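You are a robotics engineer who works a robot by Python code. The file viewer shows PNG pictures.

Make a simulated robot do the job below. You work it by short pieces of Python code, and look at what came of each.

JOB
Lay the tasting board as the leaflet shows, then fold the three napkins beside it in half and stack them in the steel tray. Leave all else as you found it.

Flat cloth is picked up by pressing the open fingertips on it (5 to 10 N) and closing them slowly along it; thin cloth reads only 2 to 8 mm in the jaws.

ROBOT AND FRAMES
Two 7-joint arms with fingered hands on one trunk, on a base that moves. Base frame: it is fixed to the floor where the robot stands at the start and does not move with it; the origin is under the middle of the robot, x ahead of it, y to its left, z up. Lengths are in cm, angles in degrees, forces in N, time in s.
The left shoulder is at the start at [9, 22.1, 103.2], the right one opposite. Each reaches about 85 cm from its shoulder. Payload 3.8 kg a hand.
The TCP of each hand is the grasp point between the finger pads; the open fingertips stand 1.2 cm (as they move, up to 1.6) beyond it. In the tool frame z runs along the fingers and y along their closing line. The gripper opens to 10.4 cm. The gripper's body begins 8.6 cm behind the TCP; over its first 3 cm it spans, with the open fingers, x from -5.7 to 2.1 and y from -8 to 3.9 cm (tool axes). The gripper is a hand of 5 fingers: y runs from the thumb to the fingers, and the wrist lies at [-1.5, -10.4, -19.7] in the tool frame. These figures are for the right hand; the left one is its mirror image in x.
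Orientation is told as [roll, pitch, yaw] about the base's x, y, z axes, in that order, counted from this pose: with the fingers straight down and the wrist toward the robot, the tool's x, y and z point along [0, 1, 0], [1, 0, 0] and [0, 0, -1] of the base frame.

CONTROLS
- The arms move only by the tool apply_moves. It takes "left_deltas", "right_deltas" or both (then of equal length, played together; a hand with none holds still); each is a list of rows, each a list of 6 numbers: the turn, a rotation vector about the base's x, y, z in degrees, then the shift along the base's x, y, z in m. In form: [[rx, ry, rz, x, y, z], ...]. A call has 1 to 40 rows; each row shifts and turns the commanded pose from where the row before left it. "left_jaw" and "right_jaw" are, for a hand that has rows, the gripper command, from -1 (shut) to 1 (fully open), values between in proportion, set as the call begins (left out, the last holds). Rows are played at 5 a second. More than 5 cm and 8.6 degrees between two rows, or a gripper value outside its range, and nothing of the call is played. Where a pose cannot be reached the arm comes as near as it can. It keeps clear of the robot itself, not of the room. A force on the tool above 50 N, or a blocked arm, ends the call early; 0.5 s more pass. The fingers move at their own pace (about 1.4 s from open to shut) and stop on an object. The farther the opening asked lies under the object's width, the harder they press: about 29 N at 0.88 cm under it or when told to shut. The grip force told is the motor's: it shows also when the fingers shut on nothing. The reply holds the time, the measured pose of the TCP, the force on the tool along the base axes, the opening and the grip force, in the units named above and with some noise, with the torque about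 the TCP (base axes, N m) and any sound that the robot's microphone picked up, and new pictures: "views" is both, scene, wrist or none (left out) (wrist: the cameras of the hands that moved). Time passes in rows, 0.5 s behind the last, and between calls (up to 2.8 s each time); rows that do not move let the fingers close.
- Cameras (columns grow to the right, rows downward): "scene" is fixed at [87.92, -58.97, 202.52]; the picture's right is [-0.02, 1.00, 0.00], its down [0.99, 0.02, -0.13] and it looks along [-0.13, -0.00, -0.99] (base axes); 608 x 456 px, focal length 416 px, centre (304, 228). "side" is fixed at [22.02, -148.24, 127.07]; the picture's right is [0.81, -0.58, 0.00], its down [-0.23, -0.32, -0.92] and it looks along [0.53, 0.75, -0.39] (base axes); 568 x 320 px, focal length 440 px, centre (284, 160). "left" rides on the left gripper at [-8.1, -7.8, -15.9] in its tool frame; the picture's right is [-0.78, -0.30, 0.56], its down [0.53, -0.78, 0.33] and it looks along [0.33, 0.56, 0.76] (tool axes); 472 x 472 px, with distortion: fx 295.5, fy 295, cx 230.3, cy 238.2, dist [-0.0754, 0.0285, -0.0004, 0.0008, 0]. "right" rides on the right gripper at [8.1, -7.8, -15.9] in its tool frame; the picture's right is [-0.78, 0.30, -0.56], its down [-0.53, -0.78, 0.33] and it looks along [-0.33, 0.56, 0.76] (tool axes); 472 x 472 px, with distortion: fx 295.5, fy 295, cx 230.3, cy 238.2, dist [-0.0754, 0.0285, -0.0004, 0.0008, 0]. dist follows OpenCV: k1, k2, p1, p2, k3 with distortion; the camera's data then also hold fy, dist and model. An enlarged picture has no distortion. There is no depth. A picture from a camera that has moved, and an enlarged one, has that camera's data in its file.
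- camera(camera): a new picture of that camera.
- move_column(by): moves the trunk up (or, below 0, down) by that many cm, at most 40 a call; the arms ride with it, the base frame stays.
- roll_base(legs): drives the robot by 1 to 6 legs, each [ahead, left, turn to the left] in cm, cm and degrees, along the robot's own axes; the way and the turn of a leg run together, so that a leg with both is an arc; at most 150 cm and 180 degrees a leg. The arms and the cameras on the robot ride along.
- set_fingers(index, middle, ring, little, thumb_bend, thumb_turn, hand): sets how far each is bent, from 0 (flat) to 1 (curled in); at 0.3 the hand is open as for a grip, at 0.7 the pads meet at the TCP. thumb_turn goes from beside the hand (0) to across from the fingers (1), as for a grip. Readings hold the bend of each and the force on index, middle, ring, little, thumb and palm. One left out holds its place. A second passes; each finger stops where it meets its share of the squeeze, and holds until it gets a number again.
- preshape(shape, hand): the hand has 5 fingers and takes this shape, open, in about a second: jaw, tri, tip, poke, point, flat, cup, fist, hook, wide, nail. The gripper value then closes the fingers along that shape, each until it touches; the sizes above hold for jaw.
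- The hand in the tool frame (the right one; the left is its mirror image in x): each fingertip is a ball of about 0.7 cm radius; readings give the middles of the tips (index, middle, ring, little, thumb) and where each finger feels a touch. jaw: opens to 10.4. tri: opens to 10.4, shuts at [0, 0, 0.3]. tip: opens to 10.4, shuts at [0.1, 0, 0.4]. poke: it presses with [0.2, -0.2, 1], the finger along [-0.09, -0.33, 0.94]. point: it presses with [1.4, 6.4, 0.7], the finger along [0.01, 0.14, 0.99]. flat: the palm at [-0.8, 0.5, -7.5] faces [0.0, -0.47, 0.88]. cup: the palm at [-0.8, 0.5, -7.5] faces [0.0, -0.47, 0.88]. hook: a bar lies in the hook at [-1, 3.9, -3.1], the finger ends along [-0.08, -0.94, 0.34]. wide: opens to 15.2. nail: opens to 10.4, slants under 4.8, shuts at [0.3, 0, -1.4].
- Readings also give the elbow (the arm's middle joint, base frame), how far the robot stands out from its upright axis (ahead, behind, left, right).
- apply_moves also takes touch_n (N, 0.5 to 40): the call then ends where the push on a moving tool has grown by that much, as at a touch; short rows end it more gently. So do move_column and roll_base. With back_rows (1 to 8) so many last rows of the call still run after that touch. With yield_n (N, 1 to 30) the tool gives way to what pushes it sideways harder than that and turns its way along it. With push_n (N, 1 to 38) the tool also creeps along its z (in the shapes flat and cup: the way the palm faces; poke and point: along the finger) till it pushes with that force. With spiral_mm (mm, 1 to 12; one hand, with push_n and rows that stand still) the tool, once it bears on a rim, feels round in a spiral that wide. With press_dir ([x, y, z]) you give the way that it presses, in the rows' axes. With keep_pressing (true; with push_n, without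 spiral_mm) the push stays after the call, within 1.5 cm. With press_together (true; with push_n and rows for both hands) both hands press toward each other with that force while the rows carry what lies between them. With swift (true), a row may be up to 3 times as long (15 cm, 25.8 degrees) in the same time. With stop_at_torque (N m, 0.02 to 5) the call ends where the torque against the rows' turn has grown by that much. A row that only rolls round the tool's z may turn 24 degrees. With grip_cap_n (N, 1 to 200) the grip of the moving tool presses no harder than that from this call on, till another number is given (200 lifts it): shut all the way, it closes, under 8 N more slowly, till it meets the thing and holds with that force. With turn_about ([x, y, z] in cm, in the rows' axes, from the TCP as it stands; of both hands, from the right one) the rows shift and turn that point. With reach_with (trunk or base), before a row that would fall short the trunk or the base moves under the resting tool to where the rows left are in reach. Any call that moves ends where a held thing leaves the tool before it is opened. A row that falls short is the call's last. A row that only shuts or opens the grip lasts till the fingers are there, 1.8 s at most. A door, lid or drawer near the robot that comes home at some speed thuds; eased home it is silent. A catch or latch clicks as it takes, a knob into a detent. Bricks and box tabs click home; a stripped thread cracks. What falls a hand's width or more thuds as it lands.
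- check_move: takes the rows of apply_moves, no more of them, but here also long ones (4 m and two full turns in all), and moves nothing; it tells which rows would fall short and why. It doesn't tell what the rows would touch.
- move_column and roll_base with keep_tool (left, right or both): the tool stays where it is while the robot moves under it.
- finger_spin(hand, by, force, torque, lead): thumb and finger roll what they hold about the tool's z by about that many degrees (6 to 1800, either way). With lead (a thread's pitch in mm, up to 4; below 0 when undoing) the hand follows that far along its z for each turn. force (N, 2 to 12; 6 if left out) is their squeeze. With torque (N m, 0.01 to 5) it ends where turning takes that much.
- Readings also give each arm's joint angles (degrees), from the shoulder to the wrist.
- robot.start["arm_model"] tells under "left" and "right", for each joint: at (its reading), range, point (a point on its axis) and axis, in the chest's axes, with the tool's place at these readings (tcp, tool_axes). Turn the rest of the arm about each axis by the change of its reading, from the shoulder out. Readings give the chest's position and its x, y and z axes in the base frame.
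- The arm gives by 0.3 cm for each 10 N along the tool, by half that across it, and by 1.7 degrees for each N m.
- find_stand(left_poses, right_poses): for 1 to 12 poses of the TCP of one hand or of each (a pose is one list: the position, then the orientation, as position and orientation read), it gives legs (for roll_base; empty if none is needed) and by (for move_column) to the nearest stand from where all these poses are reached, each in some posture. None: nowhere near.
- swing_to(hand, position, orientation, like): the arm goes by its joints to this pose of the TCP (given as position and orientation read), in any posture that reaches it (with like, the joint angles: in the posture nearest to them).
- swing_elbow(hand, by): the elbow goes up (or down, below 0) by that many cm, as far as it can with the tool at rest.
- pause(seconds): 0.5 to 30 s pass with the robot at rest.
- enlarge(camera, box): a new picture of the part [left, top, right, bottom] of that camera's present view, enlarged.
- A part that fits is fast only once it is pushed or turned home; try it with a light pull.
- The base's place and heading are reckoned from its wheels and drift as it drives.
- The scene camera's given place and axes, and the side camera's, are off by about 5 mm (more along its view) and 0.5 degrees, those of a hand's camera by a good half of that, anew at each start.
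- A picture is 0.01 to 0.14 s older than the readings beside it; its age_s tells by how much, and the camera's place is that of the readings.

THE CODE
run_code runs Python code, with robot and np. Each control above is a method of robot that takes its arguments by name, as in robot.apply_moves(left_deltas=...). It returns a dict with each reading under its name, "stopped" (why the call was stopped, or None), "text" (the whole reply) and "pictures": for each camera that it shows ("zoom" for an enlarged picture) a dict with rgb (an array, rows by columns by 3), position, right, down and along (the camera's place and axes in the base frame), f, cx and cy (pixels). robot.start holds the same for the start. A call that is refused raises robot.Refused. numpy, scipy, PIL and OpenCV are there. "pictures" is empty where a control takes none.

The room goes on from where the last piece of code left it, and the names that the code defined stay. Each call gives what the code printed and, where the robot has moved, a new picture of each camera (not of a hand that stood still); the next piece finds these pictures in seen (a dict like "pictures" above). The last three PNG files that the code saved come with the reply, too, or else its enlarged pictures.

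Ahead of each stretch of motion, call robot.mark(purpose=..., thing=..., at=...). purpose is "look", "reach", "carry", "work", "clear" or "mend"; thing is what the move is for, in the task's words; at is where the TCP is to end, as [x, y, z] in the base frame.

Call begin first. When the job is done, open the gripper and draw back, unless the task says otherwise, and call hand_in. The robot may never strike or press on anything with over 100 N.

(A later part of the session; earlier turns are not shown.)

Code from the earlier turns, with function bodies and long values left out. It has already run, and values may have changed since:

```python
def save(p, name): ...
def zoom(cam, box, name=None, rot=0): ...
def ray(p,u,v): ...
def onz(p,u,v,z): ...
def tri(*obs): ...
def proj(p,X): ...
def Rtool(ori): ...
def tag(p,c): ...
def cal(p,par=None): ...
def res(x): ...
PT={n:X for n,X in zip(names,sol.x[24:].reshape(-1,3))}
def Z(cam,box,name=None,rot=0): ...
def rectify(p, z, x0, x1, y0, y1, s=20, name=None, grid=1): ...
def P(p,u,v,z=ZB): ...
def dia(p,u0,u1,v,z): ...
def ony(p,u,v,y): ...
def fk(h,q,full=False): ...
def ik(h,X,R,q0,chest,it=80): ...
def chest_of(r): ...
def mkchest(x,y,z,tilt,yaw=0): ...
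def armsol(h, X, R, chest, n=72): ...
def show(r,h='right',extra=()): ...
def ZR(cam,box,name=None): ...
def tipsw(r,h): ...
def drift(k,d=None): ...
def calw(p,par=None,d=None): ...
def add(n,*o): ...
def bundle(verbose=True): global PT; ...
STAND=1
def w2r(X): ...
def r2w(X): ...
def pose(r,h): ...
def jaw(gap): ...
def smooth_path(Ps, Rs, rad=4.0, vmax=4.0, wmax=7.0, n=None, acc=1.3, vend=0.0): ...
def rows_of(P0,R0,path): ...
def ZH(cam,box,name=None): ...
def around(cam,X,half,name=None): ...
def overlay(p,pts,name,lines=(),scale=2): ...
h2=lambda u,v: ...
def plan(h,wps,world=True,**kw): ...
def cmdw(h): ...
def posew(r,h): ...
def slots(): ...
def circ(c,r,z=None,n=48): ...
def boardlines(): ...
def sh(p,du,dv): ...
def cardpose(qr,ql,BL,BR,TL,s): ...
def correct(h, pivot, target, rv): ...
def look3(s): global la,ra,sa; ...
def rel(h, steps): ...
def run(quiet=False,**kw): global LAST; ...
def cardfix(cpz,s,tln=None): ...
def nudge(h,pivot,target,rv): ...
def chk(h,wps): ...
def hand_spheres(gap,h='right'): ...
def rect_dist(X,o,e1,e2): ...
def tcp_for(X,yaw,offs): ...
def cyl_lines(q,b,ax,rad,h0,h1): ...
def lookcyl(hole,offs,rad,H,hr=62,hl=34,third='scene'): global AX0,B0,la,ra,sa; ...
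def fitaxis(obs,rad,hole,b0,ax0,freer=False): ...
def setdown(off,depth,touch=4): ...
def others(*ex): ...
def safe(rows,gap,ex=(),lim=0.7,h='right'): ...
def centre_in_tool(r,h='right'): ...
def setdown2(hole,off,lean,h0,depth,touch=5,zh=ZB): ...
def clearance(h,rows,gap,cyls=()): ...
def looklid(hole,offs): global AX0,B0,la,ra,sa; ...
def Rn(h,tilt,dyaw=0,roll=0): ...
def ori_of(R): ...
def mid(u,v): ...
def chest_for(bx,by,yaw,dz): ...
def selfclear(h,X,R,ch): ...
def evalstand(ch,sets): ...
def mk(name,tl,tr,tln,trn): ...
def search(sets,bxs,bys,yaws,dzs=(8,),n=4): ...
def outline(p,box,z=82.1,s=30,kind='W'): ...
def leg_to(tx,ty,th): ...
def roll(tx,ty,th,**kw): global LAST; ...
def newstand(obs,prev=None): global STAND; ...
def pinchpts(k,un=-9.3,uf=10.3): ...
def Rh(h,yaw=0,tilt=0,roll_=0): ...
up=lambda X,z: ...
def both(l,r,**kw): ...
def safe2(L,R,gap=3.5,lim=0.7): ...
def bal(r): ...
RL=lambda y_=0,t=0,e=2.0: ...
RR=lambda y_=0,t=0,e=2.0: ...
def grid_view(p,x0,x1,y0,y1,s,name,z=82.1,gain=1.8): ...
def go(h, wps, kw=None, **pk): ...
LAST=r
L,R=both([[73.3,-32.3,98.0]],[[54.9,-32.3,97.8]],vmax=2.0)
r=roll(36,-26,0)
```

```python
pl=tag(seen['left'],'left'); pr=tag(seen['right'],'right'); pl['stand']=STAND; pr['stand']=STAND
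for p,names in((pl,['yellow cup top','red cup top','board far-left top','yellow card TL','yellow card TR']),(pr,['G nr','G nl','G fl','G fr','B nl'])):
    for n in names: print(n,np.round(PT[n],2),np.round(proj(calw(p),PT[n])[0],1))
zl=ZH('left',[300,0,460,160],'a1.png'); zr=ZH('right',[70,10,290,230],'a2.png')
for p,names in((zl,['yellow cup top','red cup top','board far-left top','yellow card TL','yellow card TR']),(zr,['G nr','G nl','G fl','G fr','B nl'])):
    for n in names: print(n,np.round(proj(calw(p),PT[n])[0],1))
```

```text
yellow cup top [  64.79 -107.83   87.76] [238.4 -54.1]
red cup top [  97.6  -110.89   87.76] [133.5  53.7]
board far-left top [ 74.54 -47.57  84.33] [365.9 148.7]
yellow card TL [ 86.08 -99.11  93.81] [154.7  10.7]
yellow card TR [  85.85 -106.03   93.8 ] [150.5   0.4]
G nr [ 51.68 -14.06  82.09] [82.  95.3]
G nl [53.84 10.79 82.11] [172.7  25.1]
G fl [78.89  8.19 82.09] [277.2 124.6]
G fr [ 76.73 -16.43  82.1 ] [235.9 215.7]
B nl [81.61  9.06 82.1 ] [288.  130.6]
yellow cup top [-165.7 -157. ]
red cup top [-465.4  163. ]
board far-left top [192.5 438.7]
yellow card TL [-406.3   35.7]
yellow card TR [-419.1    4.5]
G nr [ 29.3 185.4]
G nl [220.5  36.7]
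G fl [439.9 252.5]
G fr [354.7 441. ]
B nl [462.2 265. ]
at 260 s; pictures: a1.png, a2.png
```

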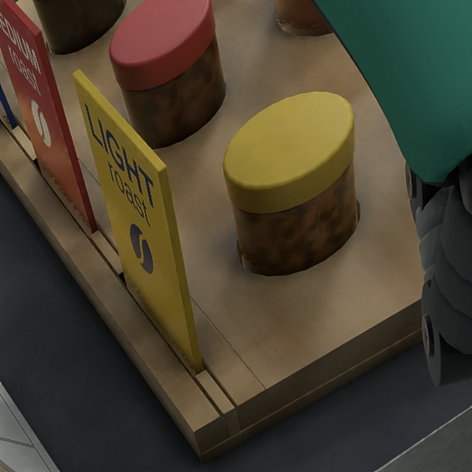

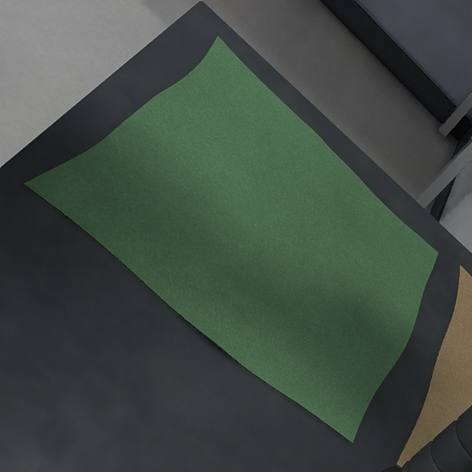

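```python
newstand([(zl,[('board far-left top',194,432)]),(zr,[('G nr',25,184),('G nl',218,36),('G fl',438,254),('G fr',353,442),('B nl',460,264)])])
print(cmdw('left')[0],cmdw('right')[0],posew(LAST,'left')[0],posew(LAST,'right')[0])
TY=-1.9
def trayp(a,b,z):
    # a along the tray from its centre, b to the left
    c,s=np.cos(np.radians(TY)),np.sin(np.radians(TY))
    return np.array([93.25+a*c-b*s,-29.45+a*s+b*c,z])
for tl in (10,15,20,25):
  for tr in (0,10):
    l=[(trayp(9.15,-6.5,98),Rh('left',TY,tl,0)),(trayp(9.15,-6.5,93),Rh('left',TY,tl,0)),(trayp(9.15,5,84.5),Rh('left',TY,tl,0))]
    rr=[(trayp(-9.15,-6.5,98),Rh('right',TY,tr,0)),(trayp(-9.15,-6.5,93),Rh('right',TY,tr,0)),(trayp(-9.15,5,84.5),Rh('right',TY,tr,0))]
    L,R=both(l,rr); print(tl,tr); safe2(L,R,gap=0)
```

```text
drift [-0.66  0.36  0.93] -> [-0.47  0.51  0.97] res [ 0.   -0.04 -0.02  0.07  0.    0.01  0.03 -0.19  0.08  0.02 -0.1   0.07]
[ 88.75 -34.61  98.  ] [ 70.35 -34.17  97.8 ] [ 89.17 -34.44  98.05] [ 70.9  -34.04  97.96]
10 0
11 L {'leaflet': (3.1, 1, 2), 'wall': (1.3, 10, 11)} R {'leaflet': (2.4, 7, 21)} ['left hand would fall short: row 5 (row 5: the arm is stretched; short by 1.1 cm and 1.0 degrees; another posture of the arm reaches the last pose; with reach_with the robot looks for a place from which the rows are in reach)']
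10 10
11 L {'leaflet': (3.1, 1, 2), 'wall': (1.3, 10, 11)} R {} ['left hand would fall short: row 5 (row 5: the arm is stretched; short by 1.1 cm and 1.0 degrees; another posture of the arm reaches the last pose; with reach_with the robot looks for a place from which the rows are in reach)']
15 0
11 L {'leaflet': (3.1, 1, 2), 'wall': (1.7, 8, 11)} R {'leaflet': (2.4, 7, 21)} ['every row is in reach']
15 10
11 L {'leaflet': (3.1, 1, 2), 'wall': (1.7, 8, 11)} R {} ['every row is in reach']
20 0
11 L {'leaflet': (3.1, 1, 2), 'wall': (2.1, 5, 11)} R {'leaflet': (2.4, 7, 21)} ['every row is in reach']
20 10
11 L {'leaflet': (3.1, 1, 2), 'wall': (2.1, 5, 11)} R {} ['every row is in reach']
25 0
12 L {'leaflet': (3.2, 1, 2), 'wall': (2.6, 5, 11)} R {'leaflet': (2.4, 8, 21)} ['every row is in reach']
25 10
12 L {'leaflet': (3.2, 1, 2), 'wall': (2.6, 5, 11)} R {} ['every row is in reach']
at 260 s; pictures: scene, side
```

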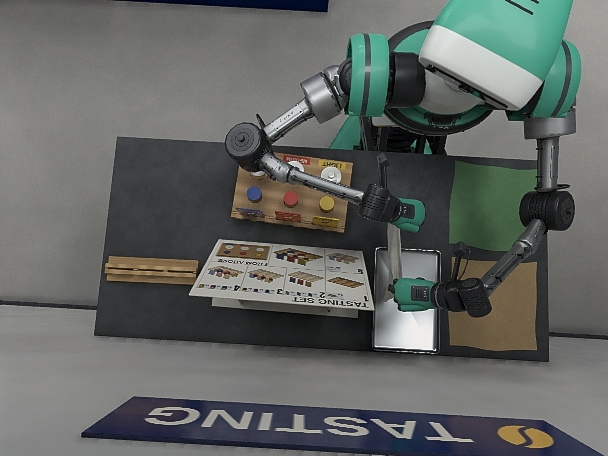

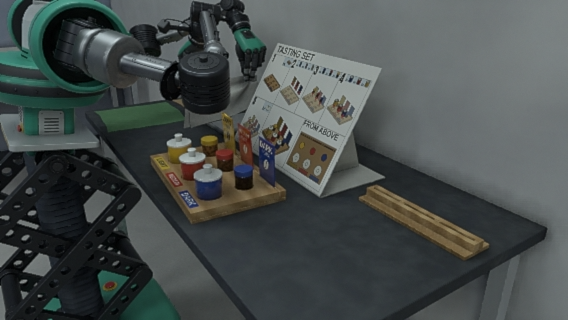

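```python
HS=9.1
def napw(a,b,z,rl=0,tl=18,tr=6,hs=None,dzl=0):
    hs=hs or HS
    return (trayp(a+hs,b,z+dzl),Rh('left',TY,tl,rl)),(trayp(a-hs,b,z),Rh('right',TY,tr,rl))
def two(wps,**kw):
    return both([w[0] for w in wps],[w[1] for w in wps],**kw)
robot.mark(purpose='carry',thing='white napkin',at=list(trayp(HS,-6.5,95.3)))
L,R=two([napw(-2,-6.0,98),napw(-0.2,-6.4,95.3)],vmax=2.2)
if safe2(L,R,gap=0):
    r=run(left_deltas=L,right_deltas=R)
p=around('left',trayp(5,-6.5,86),200,'a2.png')
p=around('right',trayp(-7,-6.5,86),200,'a3.png')
ZR('scene',[350,235,470,365],'a1.png')
```

```text
8 L {'leaflet': (3.2, 1, 2), 'wall': (2.2, 7, 11)} R {} ['every row is in reach']
left t 263.0 world [102.52 -35.71  95.13] cmd [101.93 -36.14  95.3 ] ori [17.8, 0.1, -92.5] F [-0.5, -0.2, -0.3]  gap 0.0 grip 15.1 [0.1, 0.0, 0.0, 0.0, 0.0, 0.1] q [89.8, -2.5, -59.8, 41.0, 81.7, -67.2, -62.0] elbow [71.63, -8.57, 109.02]
right t 263.0 world [ 84.39 -35.69  95.28] cmd [ 83.74 -35.54  95.3 ] ori [-5.9, 0.4, 87.7] F [0.9, -0.5, -0.7]  gap 0.02 grip 14.8 [0.1, 0.1, 0.0, 0.1, 0.0, 0.0] q [76.9, 50.4, -58.4, 107.3, 97.9, -74.5, -38.9] elbow [61.14, -69.52, 106.05]
at 263 s; pictures: scene, right, left, side, a2.png, a3.png, a1.png
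```

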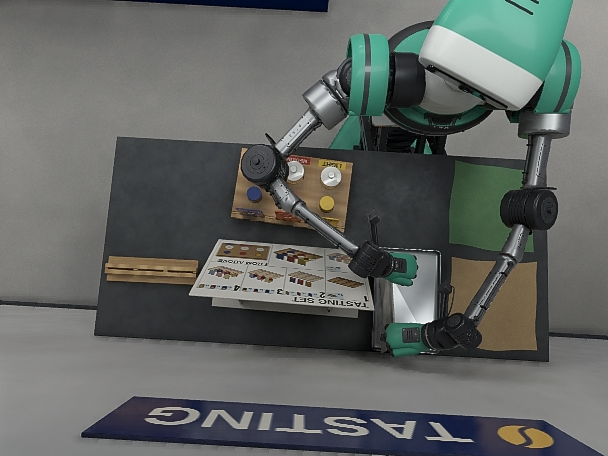

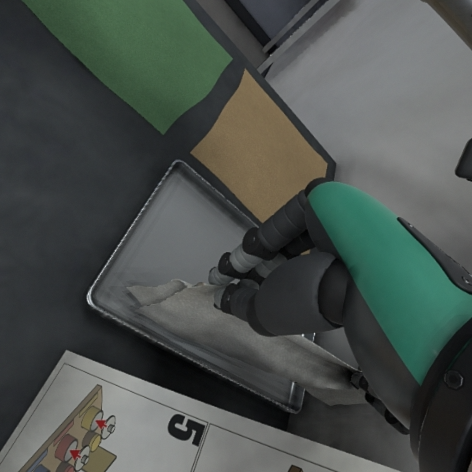

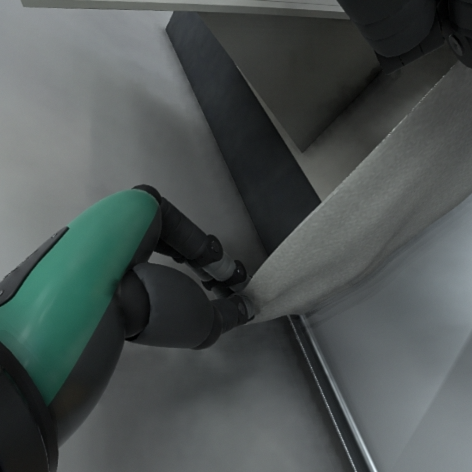

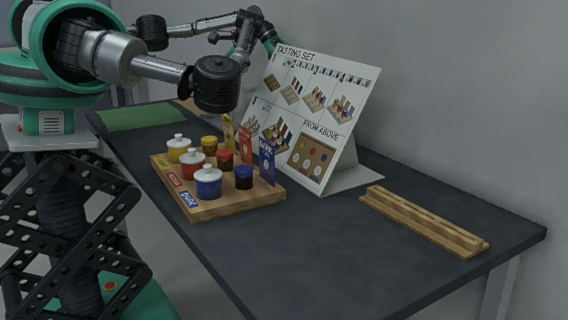

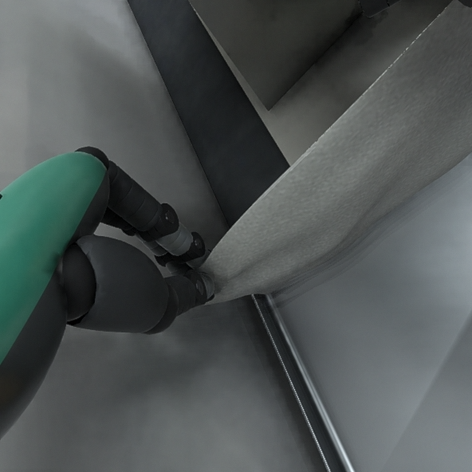

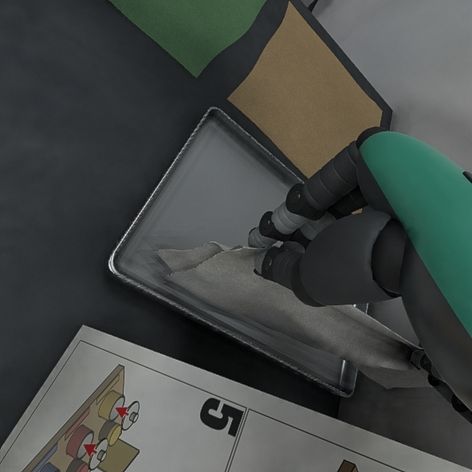

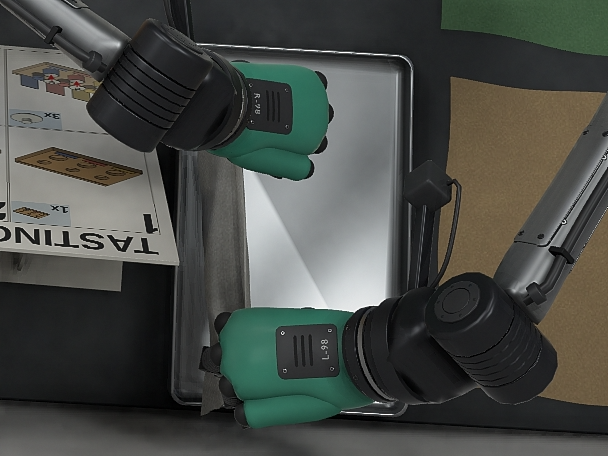

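```python
pr=around('right',trayp(-9,-6.5,85),110,'a3.png')
q=calw(p)
for u,v in((155,252),(166,275)):
    print([np.round(onz(q,u,v,z),1) for z in(83,84,85)])
print('tray nl',onz(q,214,106,84.25),'nr',onz(q,107,268,84.25),'fr',onz(q,353,398,84.25))
ps=ZR('scene',[365,320,425,365],'a1.png')
ps0=ZR('scene',[350,235,470,365])
print([np.round(onz(calw(ps0),201,416,z),1) for z in(85,87,89)])
```

```text
[array([ 81.5, -35.3,  83. ]), array([ 81.2, -35.6,  84. ]), array([ 81. , -35.9,  85. ])]
[array([ 83.2, -36.5,  83. ]), array([ 82.9, -36.8,  84. ]), array([ 82.6, -37. ,  85. ])]
tray nl [ 79.36 -19.83  84.25] nr [ 78.69 -38.3   84.25] fr [107.23 -39.24  84.25]
[array([108.2, -37.1,  85. ]), array([107.8, -37.5,  87. ]), array([107.5, -37.9,  89. ])]
at 263 s; pictures: a3.png, a1.png
```

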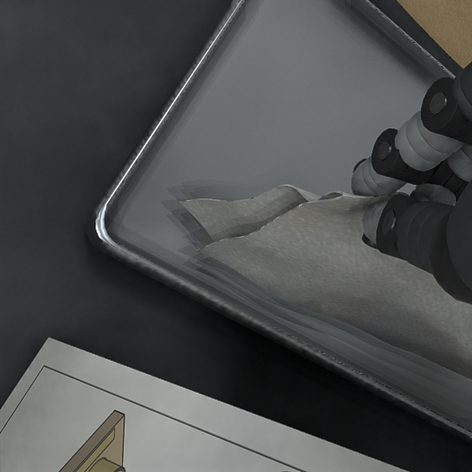

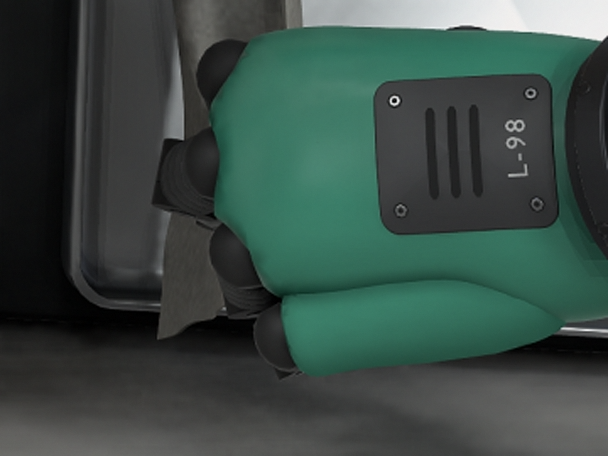

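```python
robot.mark(purpose='carry',thing='white napkin',at=list(trayp(HS-1,-0.5,89.3)))
L,R=two([napw(-1.1,-6.6,94.2),napw(-1.1,-5.0,92.8),napw(-1.1,-0.5,89.3,rl=-6)],vmax=1.3)
if safe2(L,R,gap=0):
    r=run(left_deltas=L,right_deltas=R)
p=around('left',trayp(5,-3.5,84),200,'a2.png')
p=around('right',trayp(-7,-3.5,84),200,'a3.png')
ZR('scene',[350,235,470,365],'a1.png')
```

```text
8 L {'wall': (2.7, 0, 11)} R {} ['every row is in reach']
left t 265.1 world [101.7  -30.    89.31] cmd [101.23 -30.21  89.3 ] ori [17.8, -6.0, -92.4] F [-0.7, -0.7, -0.1]  gap 0.0 grip 14.4 [0.0, 0.1, 0.0, 0.1, 0.1, 0.1] q [77.3, 11.4, -56.2, 57.3, 83.5, -63.0, -64.7] elbow [70.22, -1.25, 102.96]
right t 265.1 world [ 83.55 -29.75  89.44] cmd [ 83.04 -29.61  89.3 ] ori [-5.7, 6.2, 87.7] F [0.8, -0.4, -0.5]  gap 0.02 grip 15.0 [0.1, 0.1, 0.0, 0.1, 0.0, 0.1] q [75.9, 40.1, -66.1, 106.2, 85.0, -72.9, -30.6] elbow [64.35, -65.26, 103.88]
at 265 s; pictures: scene, right, left, side, a2.png, a3.png, a1.png
```

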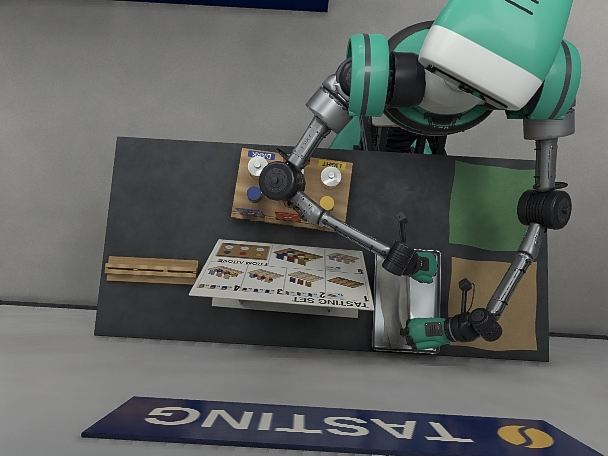

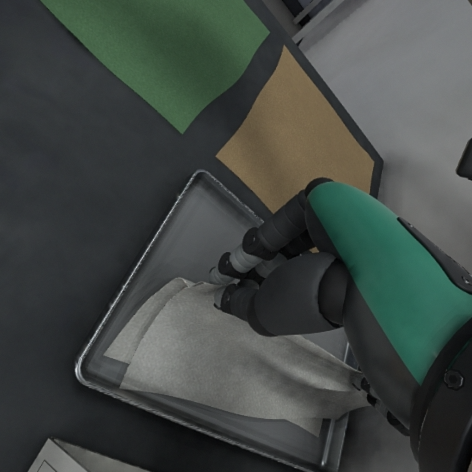

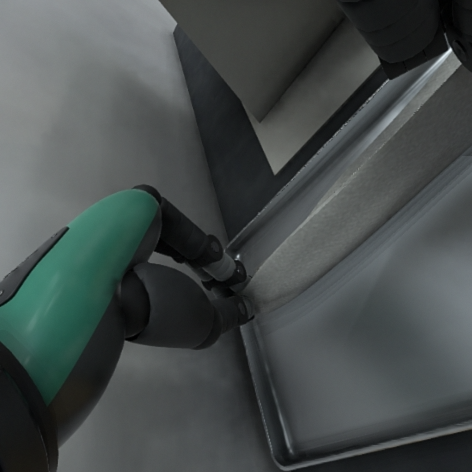

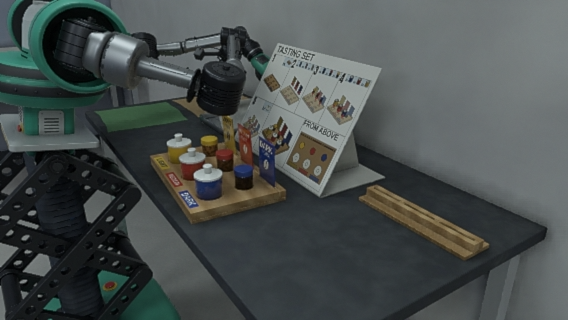

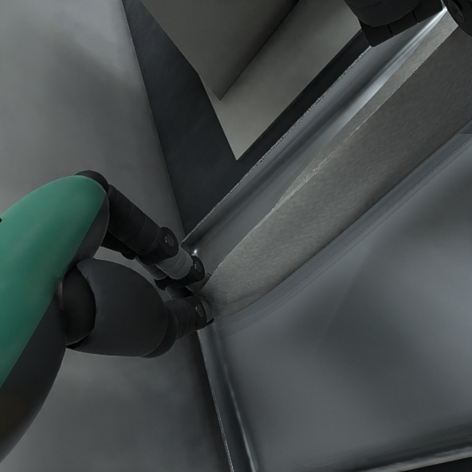

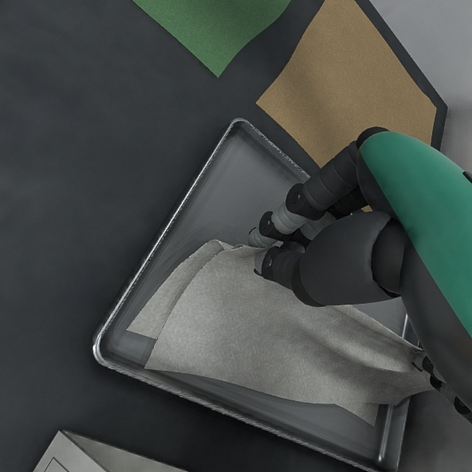

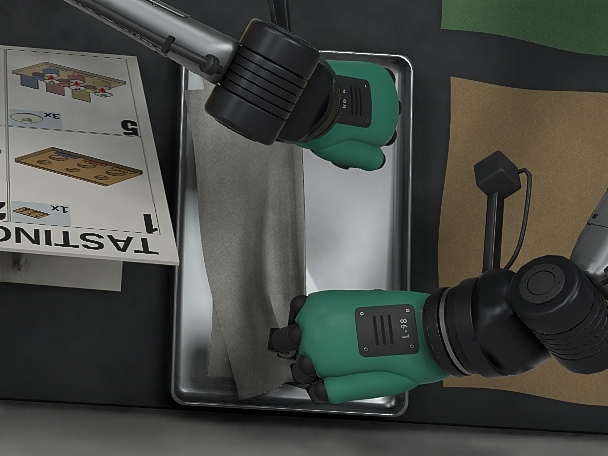

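```python
def rimclear(h,X,Rm,gap):
    S=hand_spheres(gap,h); P_=X+S[:,:3]@Rm.T
    c,s=np.cos(np.radians(TY)),np.sin(np.radians(TY)); d=P_[:,:2]-[93.25,-29.45]
    a=d[:,0]*c+d[:,1]*s; b=-d[:,0]*s+d[:,1]*c
    qa=np.abs(a)-14.15; qb=np.abs(b)-9.1
    sd=np.where((qa>0)&(qb>0),np.hypot(qa,qb),np.maximum(qa,qb))
    dd=np.hypot(sd,np.maximum(P_[:,2]-83.95,0))-0.3-S[:,3]
    return round(float(dd.min()),2),int(dd.argmin()),'floor',round(float((P_[:,2]-S[:,3]).min()-82.0),2)
for b,z,rl in((4.9,84.2,-18),(4.5,84.0,-12),(4.9,84.0,-12),(4.9,84.0,-6),(4.9,84.4,-25)):
    w=napw(-1.1,b,z,rl=rl)
    for g in(0,2.5): print(b,z,rl,g,'L',rimclear('left',*w[0],g),'R',rimclear('right',*w[1],g))
```

```text
4.9 84.2 -18 0 L (1.35, 16, 'floor', 0.96) R (0.83, 1, 'floor', 0.82)
4.9 84.2 -18 2.5 L (0.34, 16, 'floor', 0.58) R (-0.23, 1, 'floor', 0.43)
4.5 84.0 -12 0 L (1.82, 16, 'floor', 0.8) R (1.28, 1, 'floor', 0.67)
4.5 84.0 -12 2.5 L (0.8, 16, 'floor', 0.57) R (0.23, 1, 'floor', 0.41)
4.9 84.0 -12 0 L (1.46, 16, 'floor', 0.8) R (0.91, 1, 'floor', 0.67)
4.9 84.0 -12 2.5 L (0.48, 16, 'floor', 0.57) R (-0.12, 1, 'floor', 0.41)
4.9 84.0 -6 0 L (1.69, 16, 'floor', 0.72) R (1.09, 1, 'floor', 0.74)
4.9 84.0 -6 2.5 L (0.77, 16, 'floor', 0.76) R (0.16, 1, 'floor', 0.61)
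4.9 84.4 -25 0 L (1.22, 16, 'floor', 1.1) R (0.73, 8, 'floor', 0.96)
4.9 84.4 -25 2.5 L (0.18, 16, 'floor', 0.57) R (-0.31, 5, 'floor', 0.43)
at 265 s; pictures: none, as the robot has not moved
```

```python
robot.mark(purpose='carry',thing='white napkin',at=list(trayp(HS-1.1,4.3,83.9)))
L,R=two([napw(-1.1,2.6,86.2,rl=-12),napw(-1.1,4.3,83.9,rl=-15)],vmax=1.2)
if safe2(L,R,gap=0):
    r=run(left_deltas=L,right_deltas=R)
p=around('left',trayp(5,0,83),200,'a2.png')
p=around('right',trayp(-7,0,83),200,'a3.png')
ZR('scene',[350,235,470,365],'a1.png')
```

```text
7 L {'wall': (3.1, 0, 11)} R {} ['every row is in reach']
left t 267.7 world [101.97 -25.36  84.14] cmd [101.39 -25.42  83.9 ] ori [18.0, -15.2, -92.6] F [-1.9, 0.1, 3.6]  gap 0.0 grip 14.9 [0.0, 0.1, 0.1, 0.1, 0.5, 0.1] q [68.0, 17.1, -50.5, 56.3, 93.6, -59.2, -79.7] elbow [68.51, 1.8, 99.26]
right t 267.7 world [ 83.82 -24.72  83.9 ] cmd [ 83.2  -24.81  83.9 ] ori [-5.7, 15.4, 87.7] F [0.5, 0.4, 0.4]  gap 0.02 grip 14.6 [0.0, 0.0, 0.1, 0.0, 0.0, 0.0] q [76.8, 26.6, -74.5, 96.8, 74.6, -75.1, -25.3] elbow [67.68, -59.58, 103.02]
at 268 s; pictures: scene, right, left, side, a2.png, a3.png, a1.png
```

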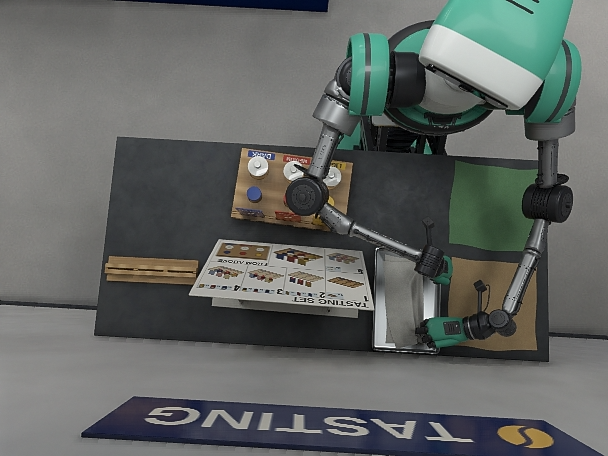

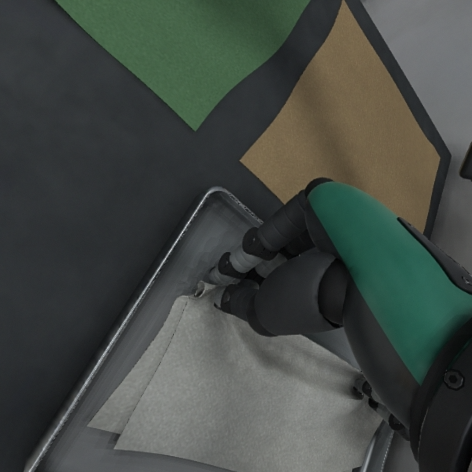

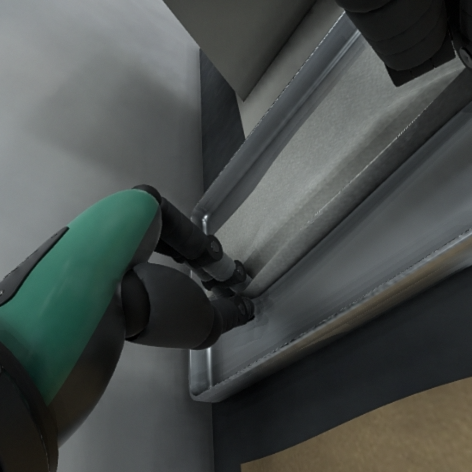

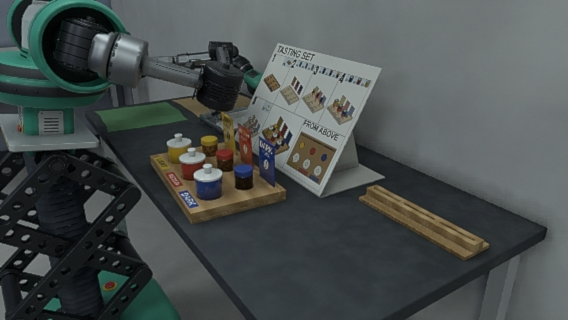

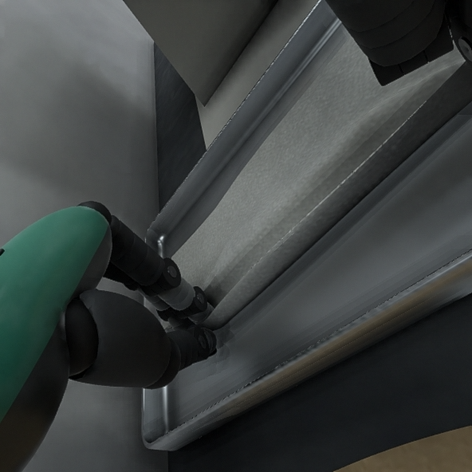

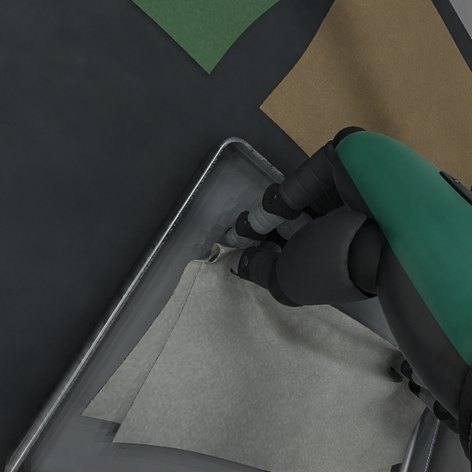

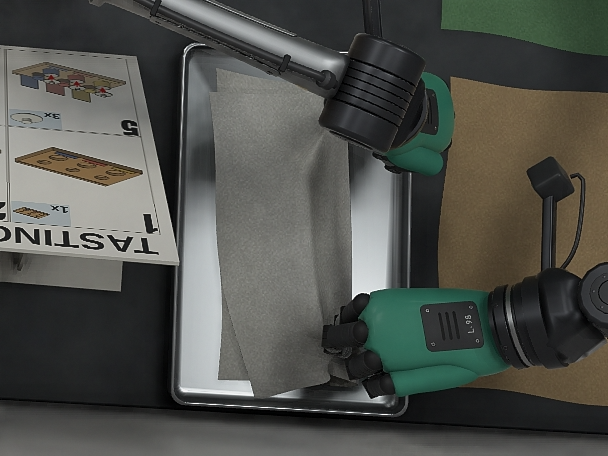

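```python
robot.mark(purpose='clear',thing='white napkin',at=list(trayp(HS-1.1,8,92)))
r=run(left_deltas=rel('left',[[0,0,0.25],[0,0,0.15],[0,0,0.1]]),right_deltas=rel('right',[[0,0,0.1],[0,0,0.1],[0,0,0.1]]),left_jaw=jaw(2.2),right_jaw=jaw(2.2))
L,R=two([napw(-1.1,5.2,85.8,rl=-15),napw(-1.1,7.0,88.0,rl=-11),napw(-1.1,10,91.0,rl=-6)],vmax=1.6)
if safe2(L,R,gap=2.2):
    r=run(left_deltas=L,right_deltas=R)
p=around('left',trayp(5,0,83),200,'a2.png')
p=around('right',trayp(-7,0,83),200,'a3.png')
ps=ZR('scene',[350,235,470,365],'a1.png')
```

```text
left t 268.8 world [101.95 -25.18  84.26] cmd [101.39 -25.42  84.4 ] ori [18.0, -15.1, -92.6] F [0.2, -0.2, -0.3]  gap 2.22 grip 0.2 [0.0, 0.0, 0.0, 0.0, 0.1, 0.1] q [68.1, 17.4, -50.6, 57.1, 93.3, -59.3, -78.9] elbow [68.32, 1.67, 99.28]
right t 268.8 world [ 83.9  -24.89  84.29] cmd [ 83.2  -24.81  84.2 ] ori [-5.7, 15.4, 87.7] F [0.2, 1.0, 0.2]  gap 2.37 grip 0.0 [0.0, 0.0, 0.0, 0.1, 0.0, 0.0] q [77.0, 26.9, -74.3, 97.4, 74.7, -75.4, -25.1] elbow [67.48, -59.35, 103.03]
7 L {'wall': (3.1, 0, 11)} R {} ['every row is in reach']
left t 270.8 world [101.98 -19.52  91.06] cmd [101.58 -19.72  91.  ] ori [17.9, -6.0, -92.3] F [-0.4, 0.5, -0.4]  gap 2.26 grip 0.1 [0.0, 0.0, 0.0, 0.0, 0.0, 0.0] q [75.5, 24.1, -51.6, 63.7, 89.2, -69.2, -70.6] elbow [68.95, 4.76, 103.18]
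right t 270.8 world [ 83.94 -19.09  91.11] cmd [ 83.39 -19.12  91.  ] ori [-6.2, 6.2, 87.8] F [0.5, -0.1, -0.3]  gap 2.42 grip 0.0 [0.0, 0.0, 0.0, 0.0, 0.1, 0.0] q [80.5, 21.9, -69.2, 96.2, 79.0, -73.9, -22.2] elbow [68.9, -57.02, 104.66]
at 271 s; pictures: scene, right, left, side, a2.png, a3.png, a1.png
```

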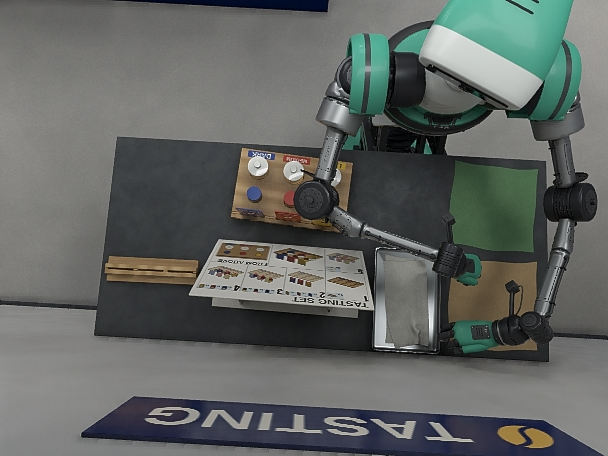

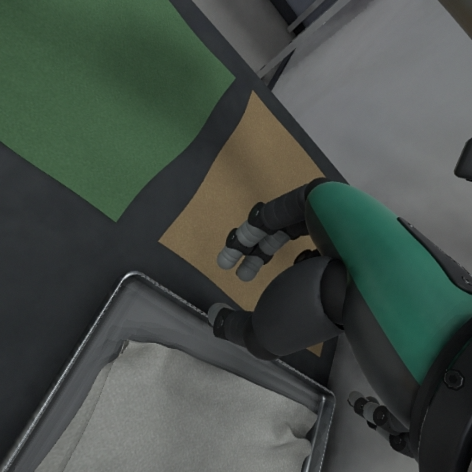

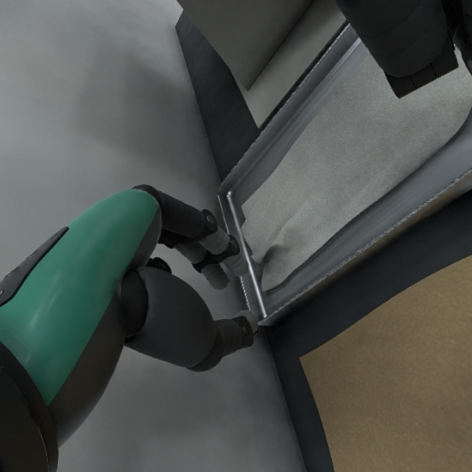

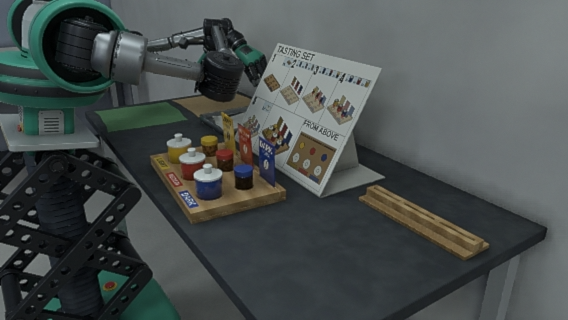

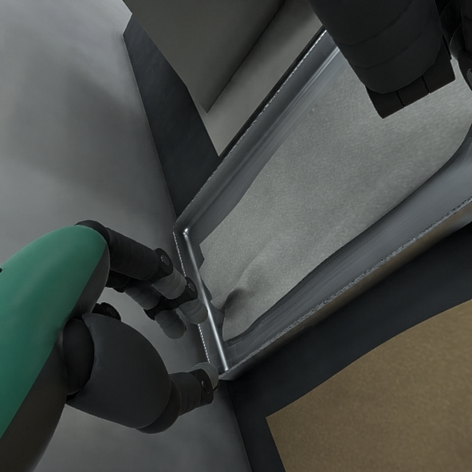

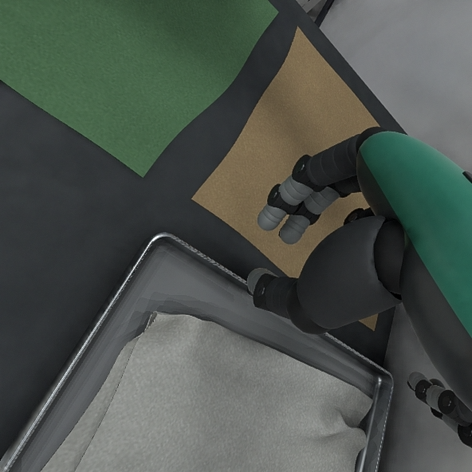

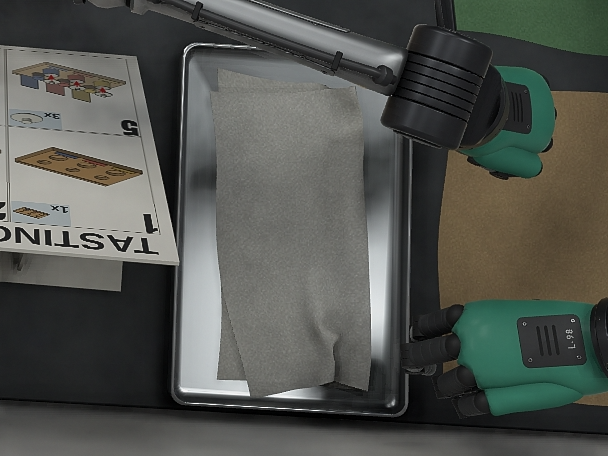

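```python
ps=ZR('scene',[365,245,450,355])
grid_view(ps,77,110,-41,-18,28,'g.png',gain=1.5)
around('right',trayp(9,3,83),60,'a3.png')
around('left',trayp(10,2,83),60,'a2.png')
```

```text
at 271 s; pictures: g.png, a3.png, a2.png
```

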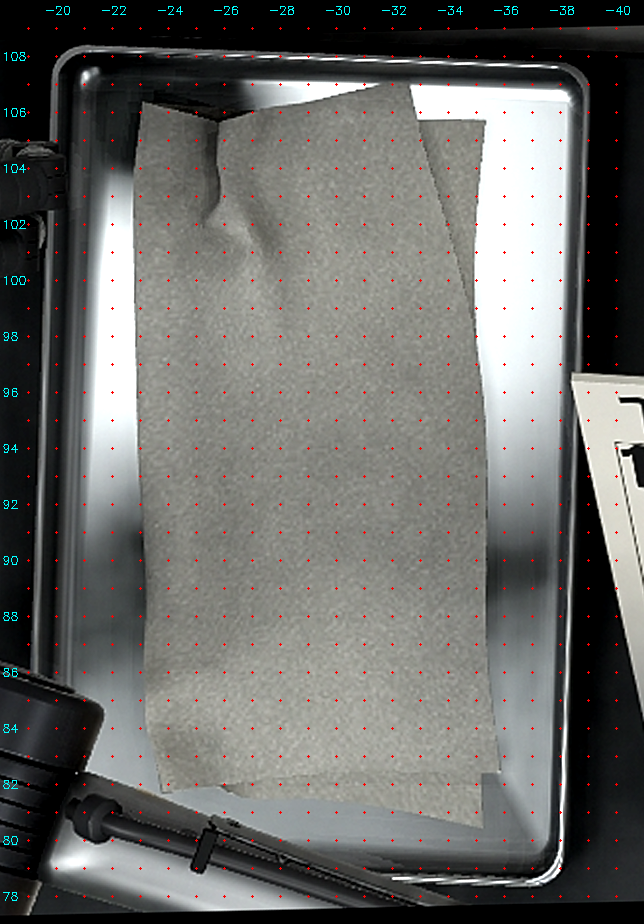

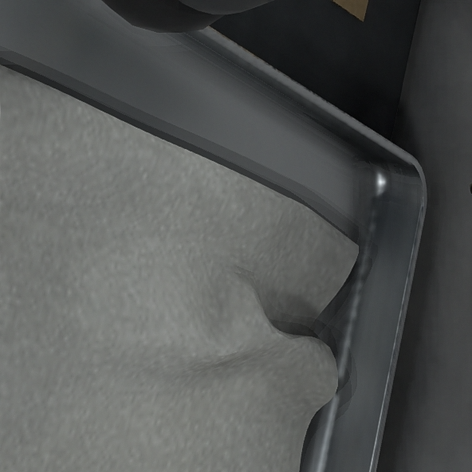

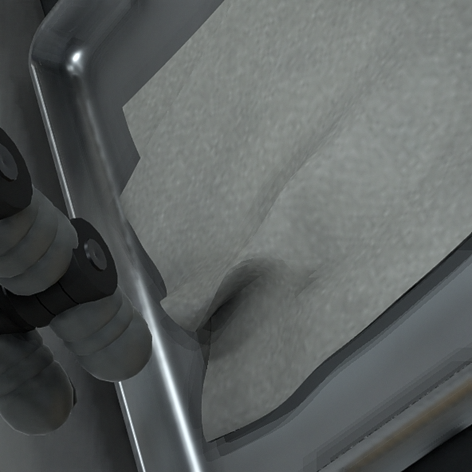

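```python
robot.mark(purpose='mend',thing='white napkin',at=[104.6,-30.3,83.7])
Rs=Rh('left',TY,32,6)
L,R=both([((103.5,-27.5,89.0),Rh('left',TY,28,3)),((104.6,-30.3,86.5),Rs),((104.6,-30.3,84.3),Rs)],[((77,-27,92),Rh('right',TY,6,0))],vmax=2.2)
ok=safe2(L,R,gap=0); print(rimclear('left',np.array([104.6,-30.3,83.4]),Rs,0),rimclear('left',np.array([103.6,-32.7,83.4]),Rs,0))
if ok:
    r=run(left_deltas=L,right_deltas=R,left_jaw=jaw(0.3))
    print(r['left_fingertips'])
    around('left',[104,-30,82.5],90,'a2.png')
    ZR('scene',[365,300,435,360],'a1.png')
```

```text
8 L {'wall': (1.1, 6, 11)} R {} ['every row is in reach']
(0.8, 4, 'floor', -0.18) (1.72, 4, 'floor', -0.18)
left t 272.9 world [105.23 -30.03  84.39] cmd [104.6 -30.3  84.3] ori [31.9, 5.9, -92.2] F [-0.7, 0.7, -0.7]  gap 0.37 grip 0.0 [0.0, 0.0, 0.1, 0.0, 0.0, 0.0] q [76.4, 8.3, -64.3, 54.7, 69.5, -52.1, -67.0] elbow [70.22, -3.36, 102.39]
right t 272.9 world [ 77.48 -27.11  91.87] cmd [ 77. -27.  92.] ori [-5.6, 0.4, 87.7] F [-0.1, 0.6, -0.1]  gap 2.42 grip 0.1 [0.0, 0.0, 0.0, 0.1, 0.0, 0.0] q [72.1, 43.4, -62.4, 119.8, 83.8, -70.0, -21.2] elbow [63.1, -66.96, 103.34]
[[-0.87, 0.9, 0.42], [0.95, 0.92, 0.41], [2.51, -0.68, -5.56], [3.57, -0.83, -6.18], [0.01, -1.05, 0.18]]
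at 273 s; pictures: scene, right, left, side, a2.png, a1.png
```

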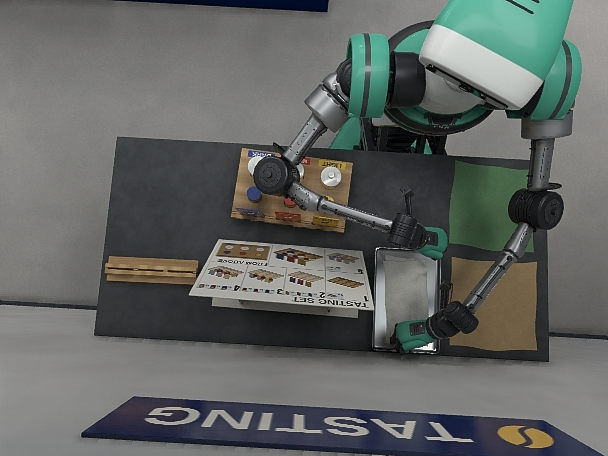

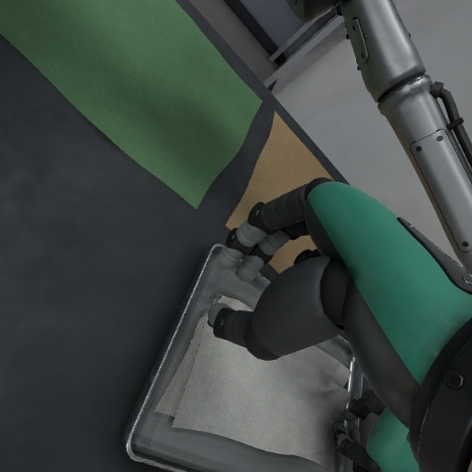

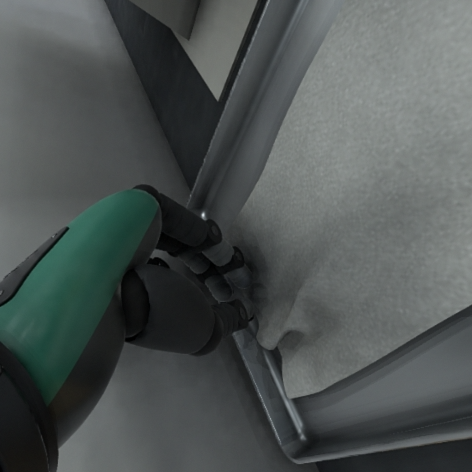

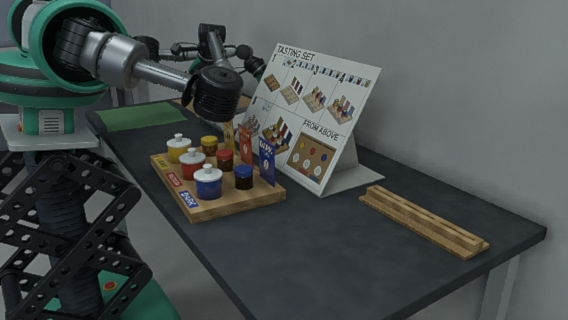

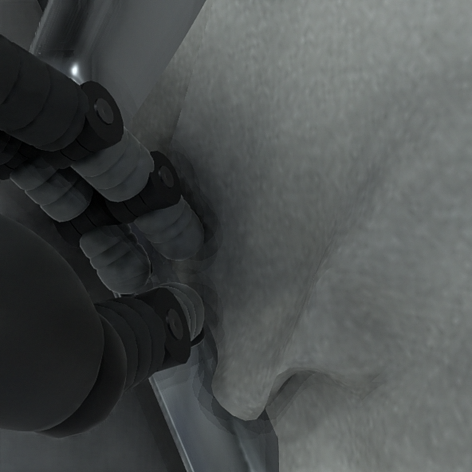

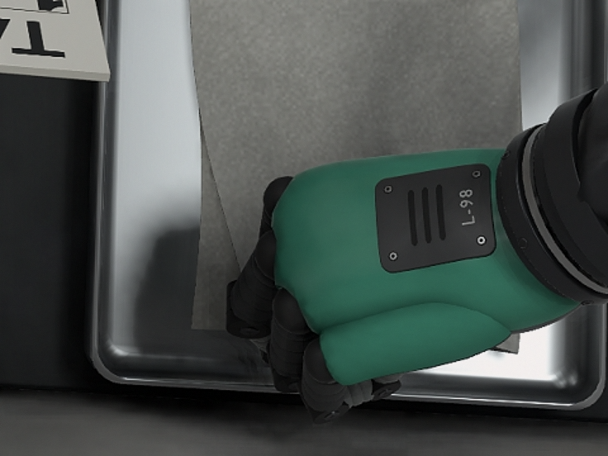

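```python
robot.mark(purpose='mend',thing='white napkin',at=[103.7,-32.5,83.7])
r=run(left_deltas=rel('left',[[-0.3,0,-0.2],[-0.2,0,-0.15]]+[[0,0,-0.12]]*7),touch_n=2.5)
bal(r)
r=run(left_deltas=rel('left',[[-0.17,-0.4,0]]*4),push_n=2.5,press_dir=[0,0,-1])
bal(r)
around('left',[103,-30,82.5],130,'a2.png')
ZR('scene',[365,300,435,360],'a1.png')
```

```text
left t 274.1 world [104.68 -30.08  84.22] cmd [104.1  -30.3   84.22] ori [31.9, 5.9, -92.2] F [0.1, 0.2, 0.3]  gap 0.37 grip 0.2 [0.1, 0.0, 0.0, 0.1, 0.0, 0.0] q [75.8, 9.2, -64.5, 56.7, 68.8, -52.1, -65.7] elbow [70.34, -2.7, 102.21]
STOP stopped in row 3 (left hand): the force on the tool changed by as much as was asked; the commanded pose now lies on the row's line, as far along as the tool got
left F [0.1 0.2 0.3] M [-0.03 -0.01 -0.01] centre of push y -3.2
right F [-0.5  1.2  0.3] M [-0.03  0.01  0.02] centre of push y -4.3
left t 275.4 world [103.87 -31.71  84.11] cmd [103.87 -31.71  84.11] ori [32.1, 5.9, -92.4] F [0.8, 0.3, 2.8]  gap 0.43 grip 0.0 [0.3, 0.0, 0.1, 0.0, 0.0, 0.1] q [75.6, 8.0, -65.2, 57.5, 67.1, -51.8, -63.2] elbow [70.16, -3.25, 101.76]
left F [0.8 0.3 2.8] M [0.   0.   0.01] centre of push y -0.1
right F [ 0.5 -0.7  0.1] M [0.03 0.03 0.02] centre of push y 3.8
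at 275 s; pictures: scene, left, side, a2.png, a1.png
```

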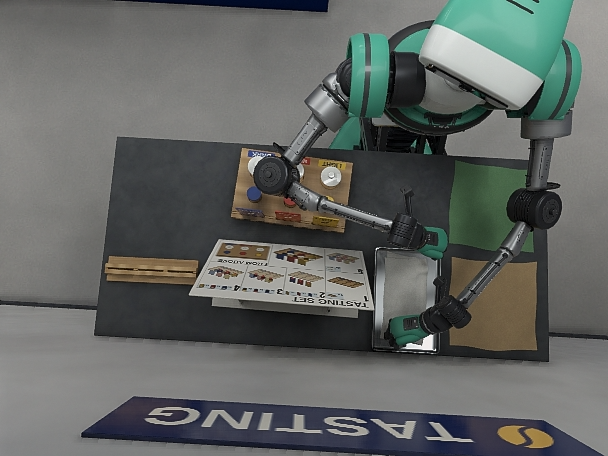

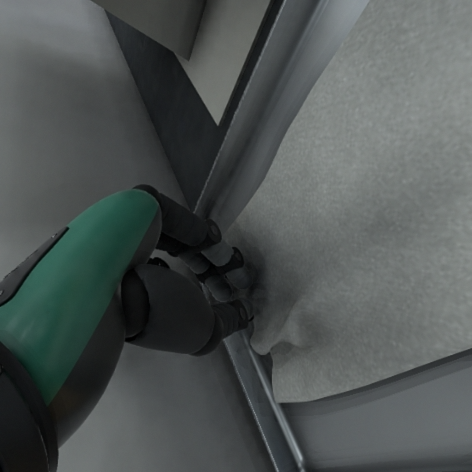

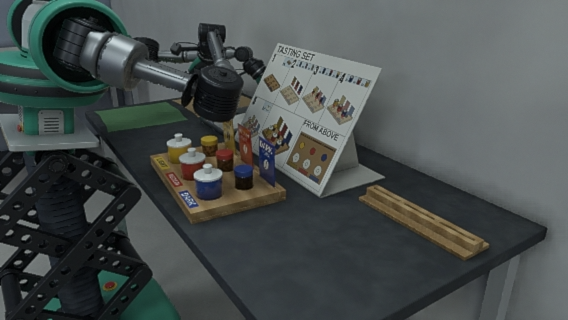

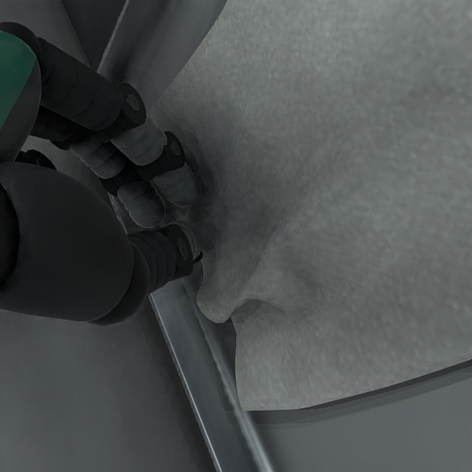

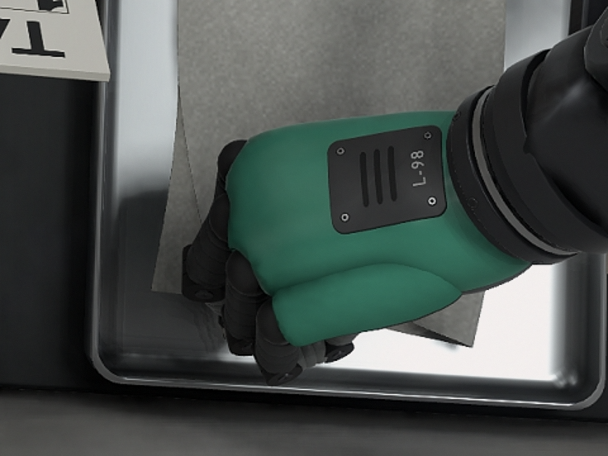

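```python
robot.mark(purpose='mend',thing='white napkin',at=[102.6,-25.0,86.6])
Rs=Rh('left',TY,20,0)
L=plan('left',[[103.4,-31.3,86.0],((102.2,-24.8,86.8),Rs)],vmax=1.8)
print(clearance('left',L,0,others()),robot.check_move(left_deltas=L)['text'])
r=go('left',[[103.4,-31.3,86.0],((102.2,-24.8,86.8),Rs)],vmax=1.8)
p=around('left',[102,-28,82.5],120,'a2.png')
grid_view(p,94,108,-39,-21,40,'g2.png',z=82.45,gain=1.8)
ps=ZR('scene',[365,245,450,355])
grid_view(ps,77,110,-41,-18,28,'g.png',z=82.4,gain=1.5)
```

```text
{'wall': (2.0, 0, 11)} every row is in reach
left fingertips at the last pose, as now bent (base frame): [[102.1, -27.1, 86.2], [103.8, -27.3, 86.7], [103.3, -25.6, 92.7], [104.1, -25.6, 93.8], [103.0, -25.3, 86.4]]
left t 277.0 world [102.32 -24.89  86.72] cmd [102.2 -24.8  86.8] ori [19.9, -0.2, -92.7] F [0.9, -0.1, -0.2]  gap 0.35 grip 0.0 [0.1, 0.0, 0.1, 0.0, 0.0, 0.0] q [75.2, 16.4, -56.9, 60.4, 80.5, -64.2, -67.7] elbow [69.72, 1.23, 102.44]
at 277 s; pictures: scene, left, side, a2.png, g2.png, g.png
```

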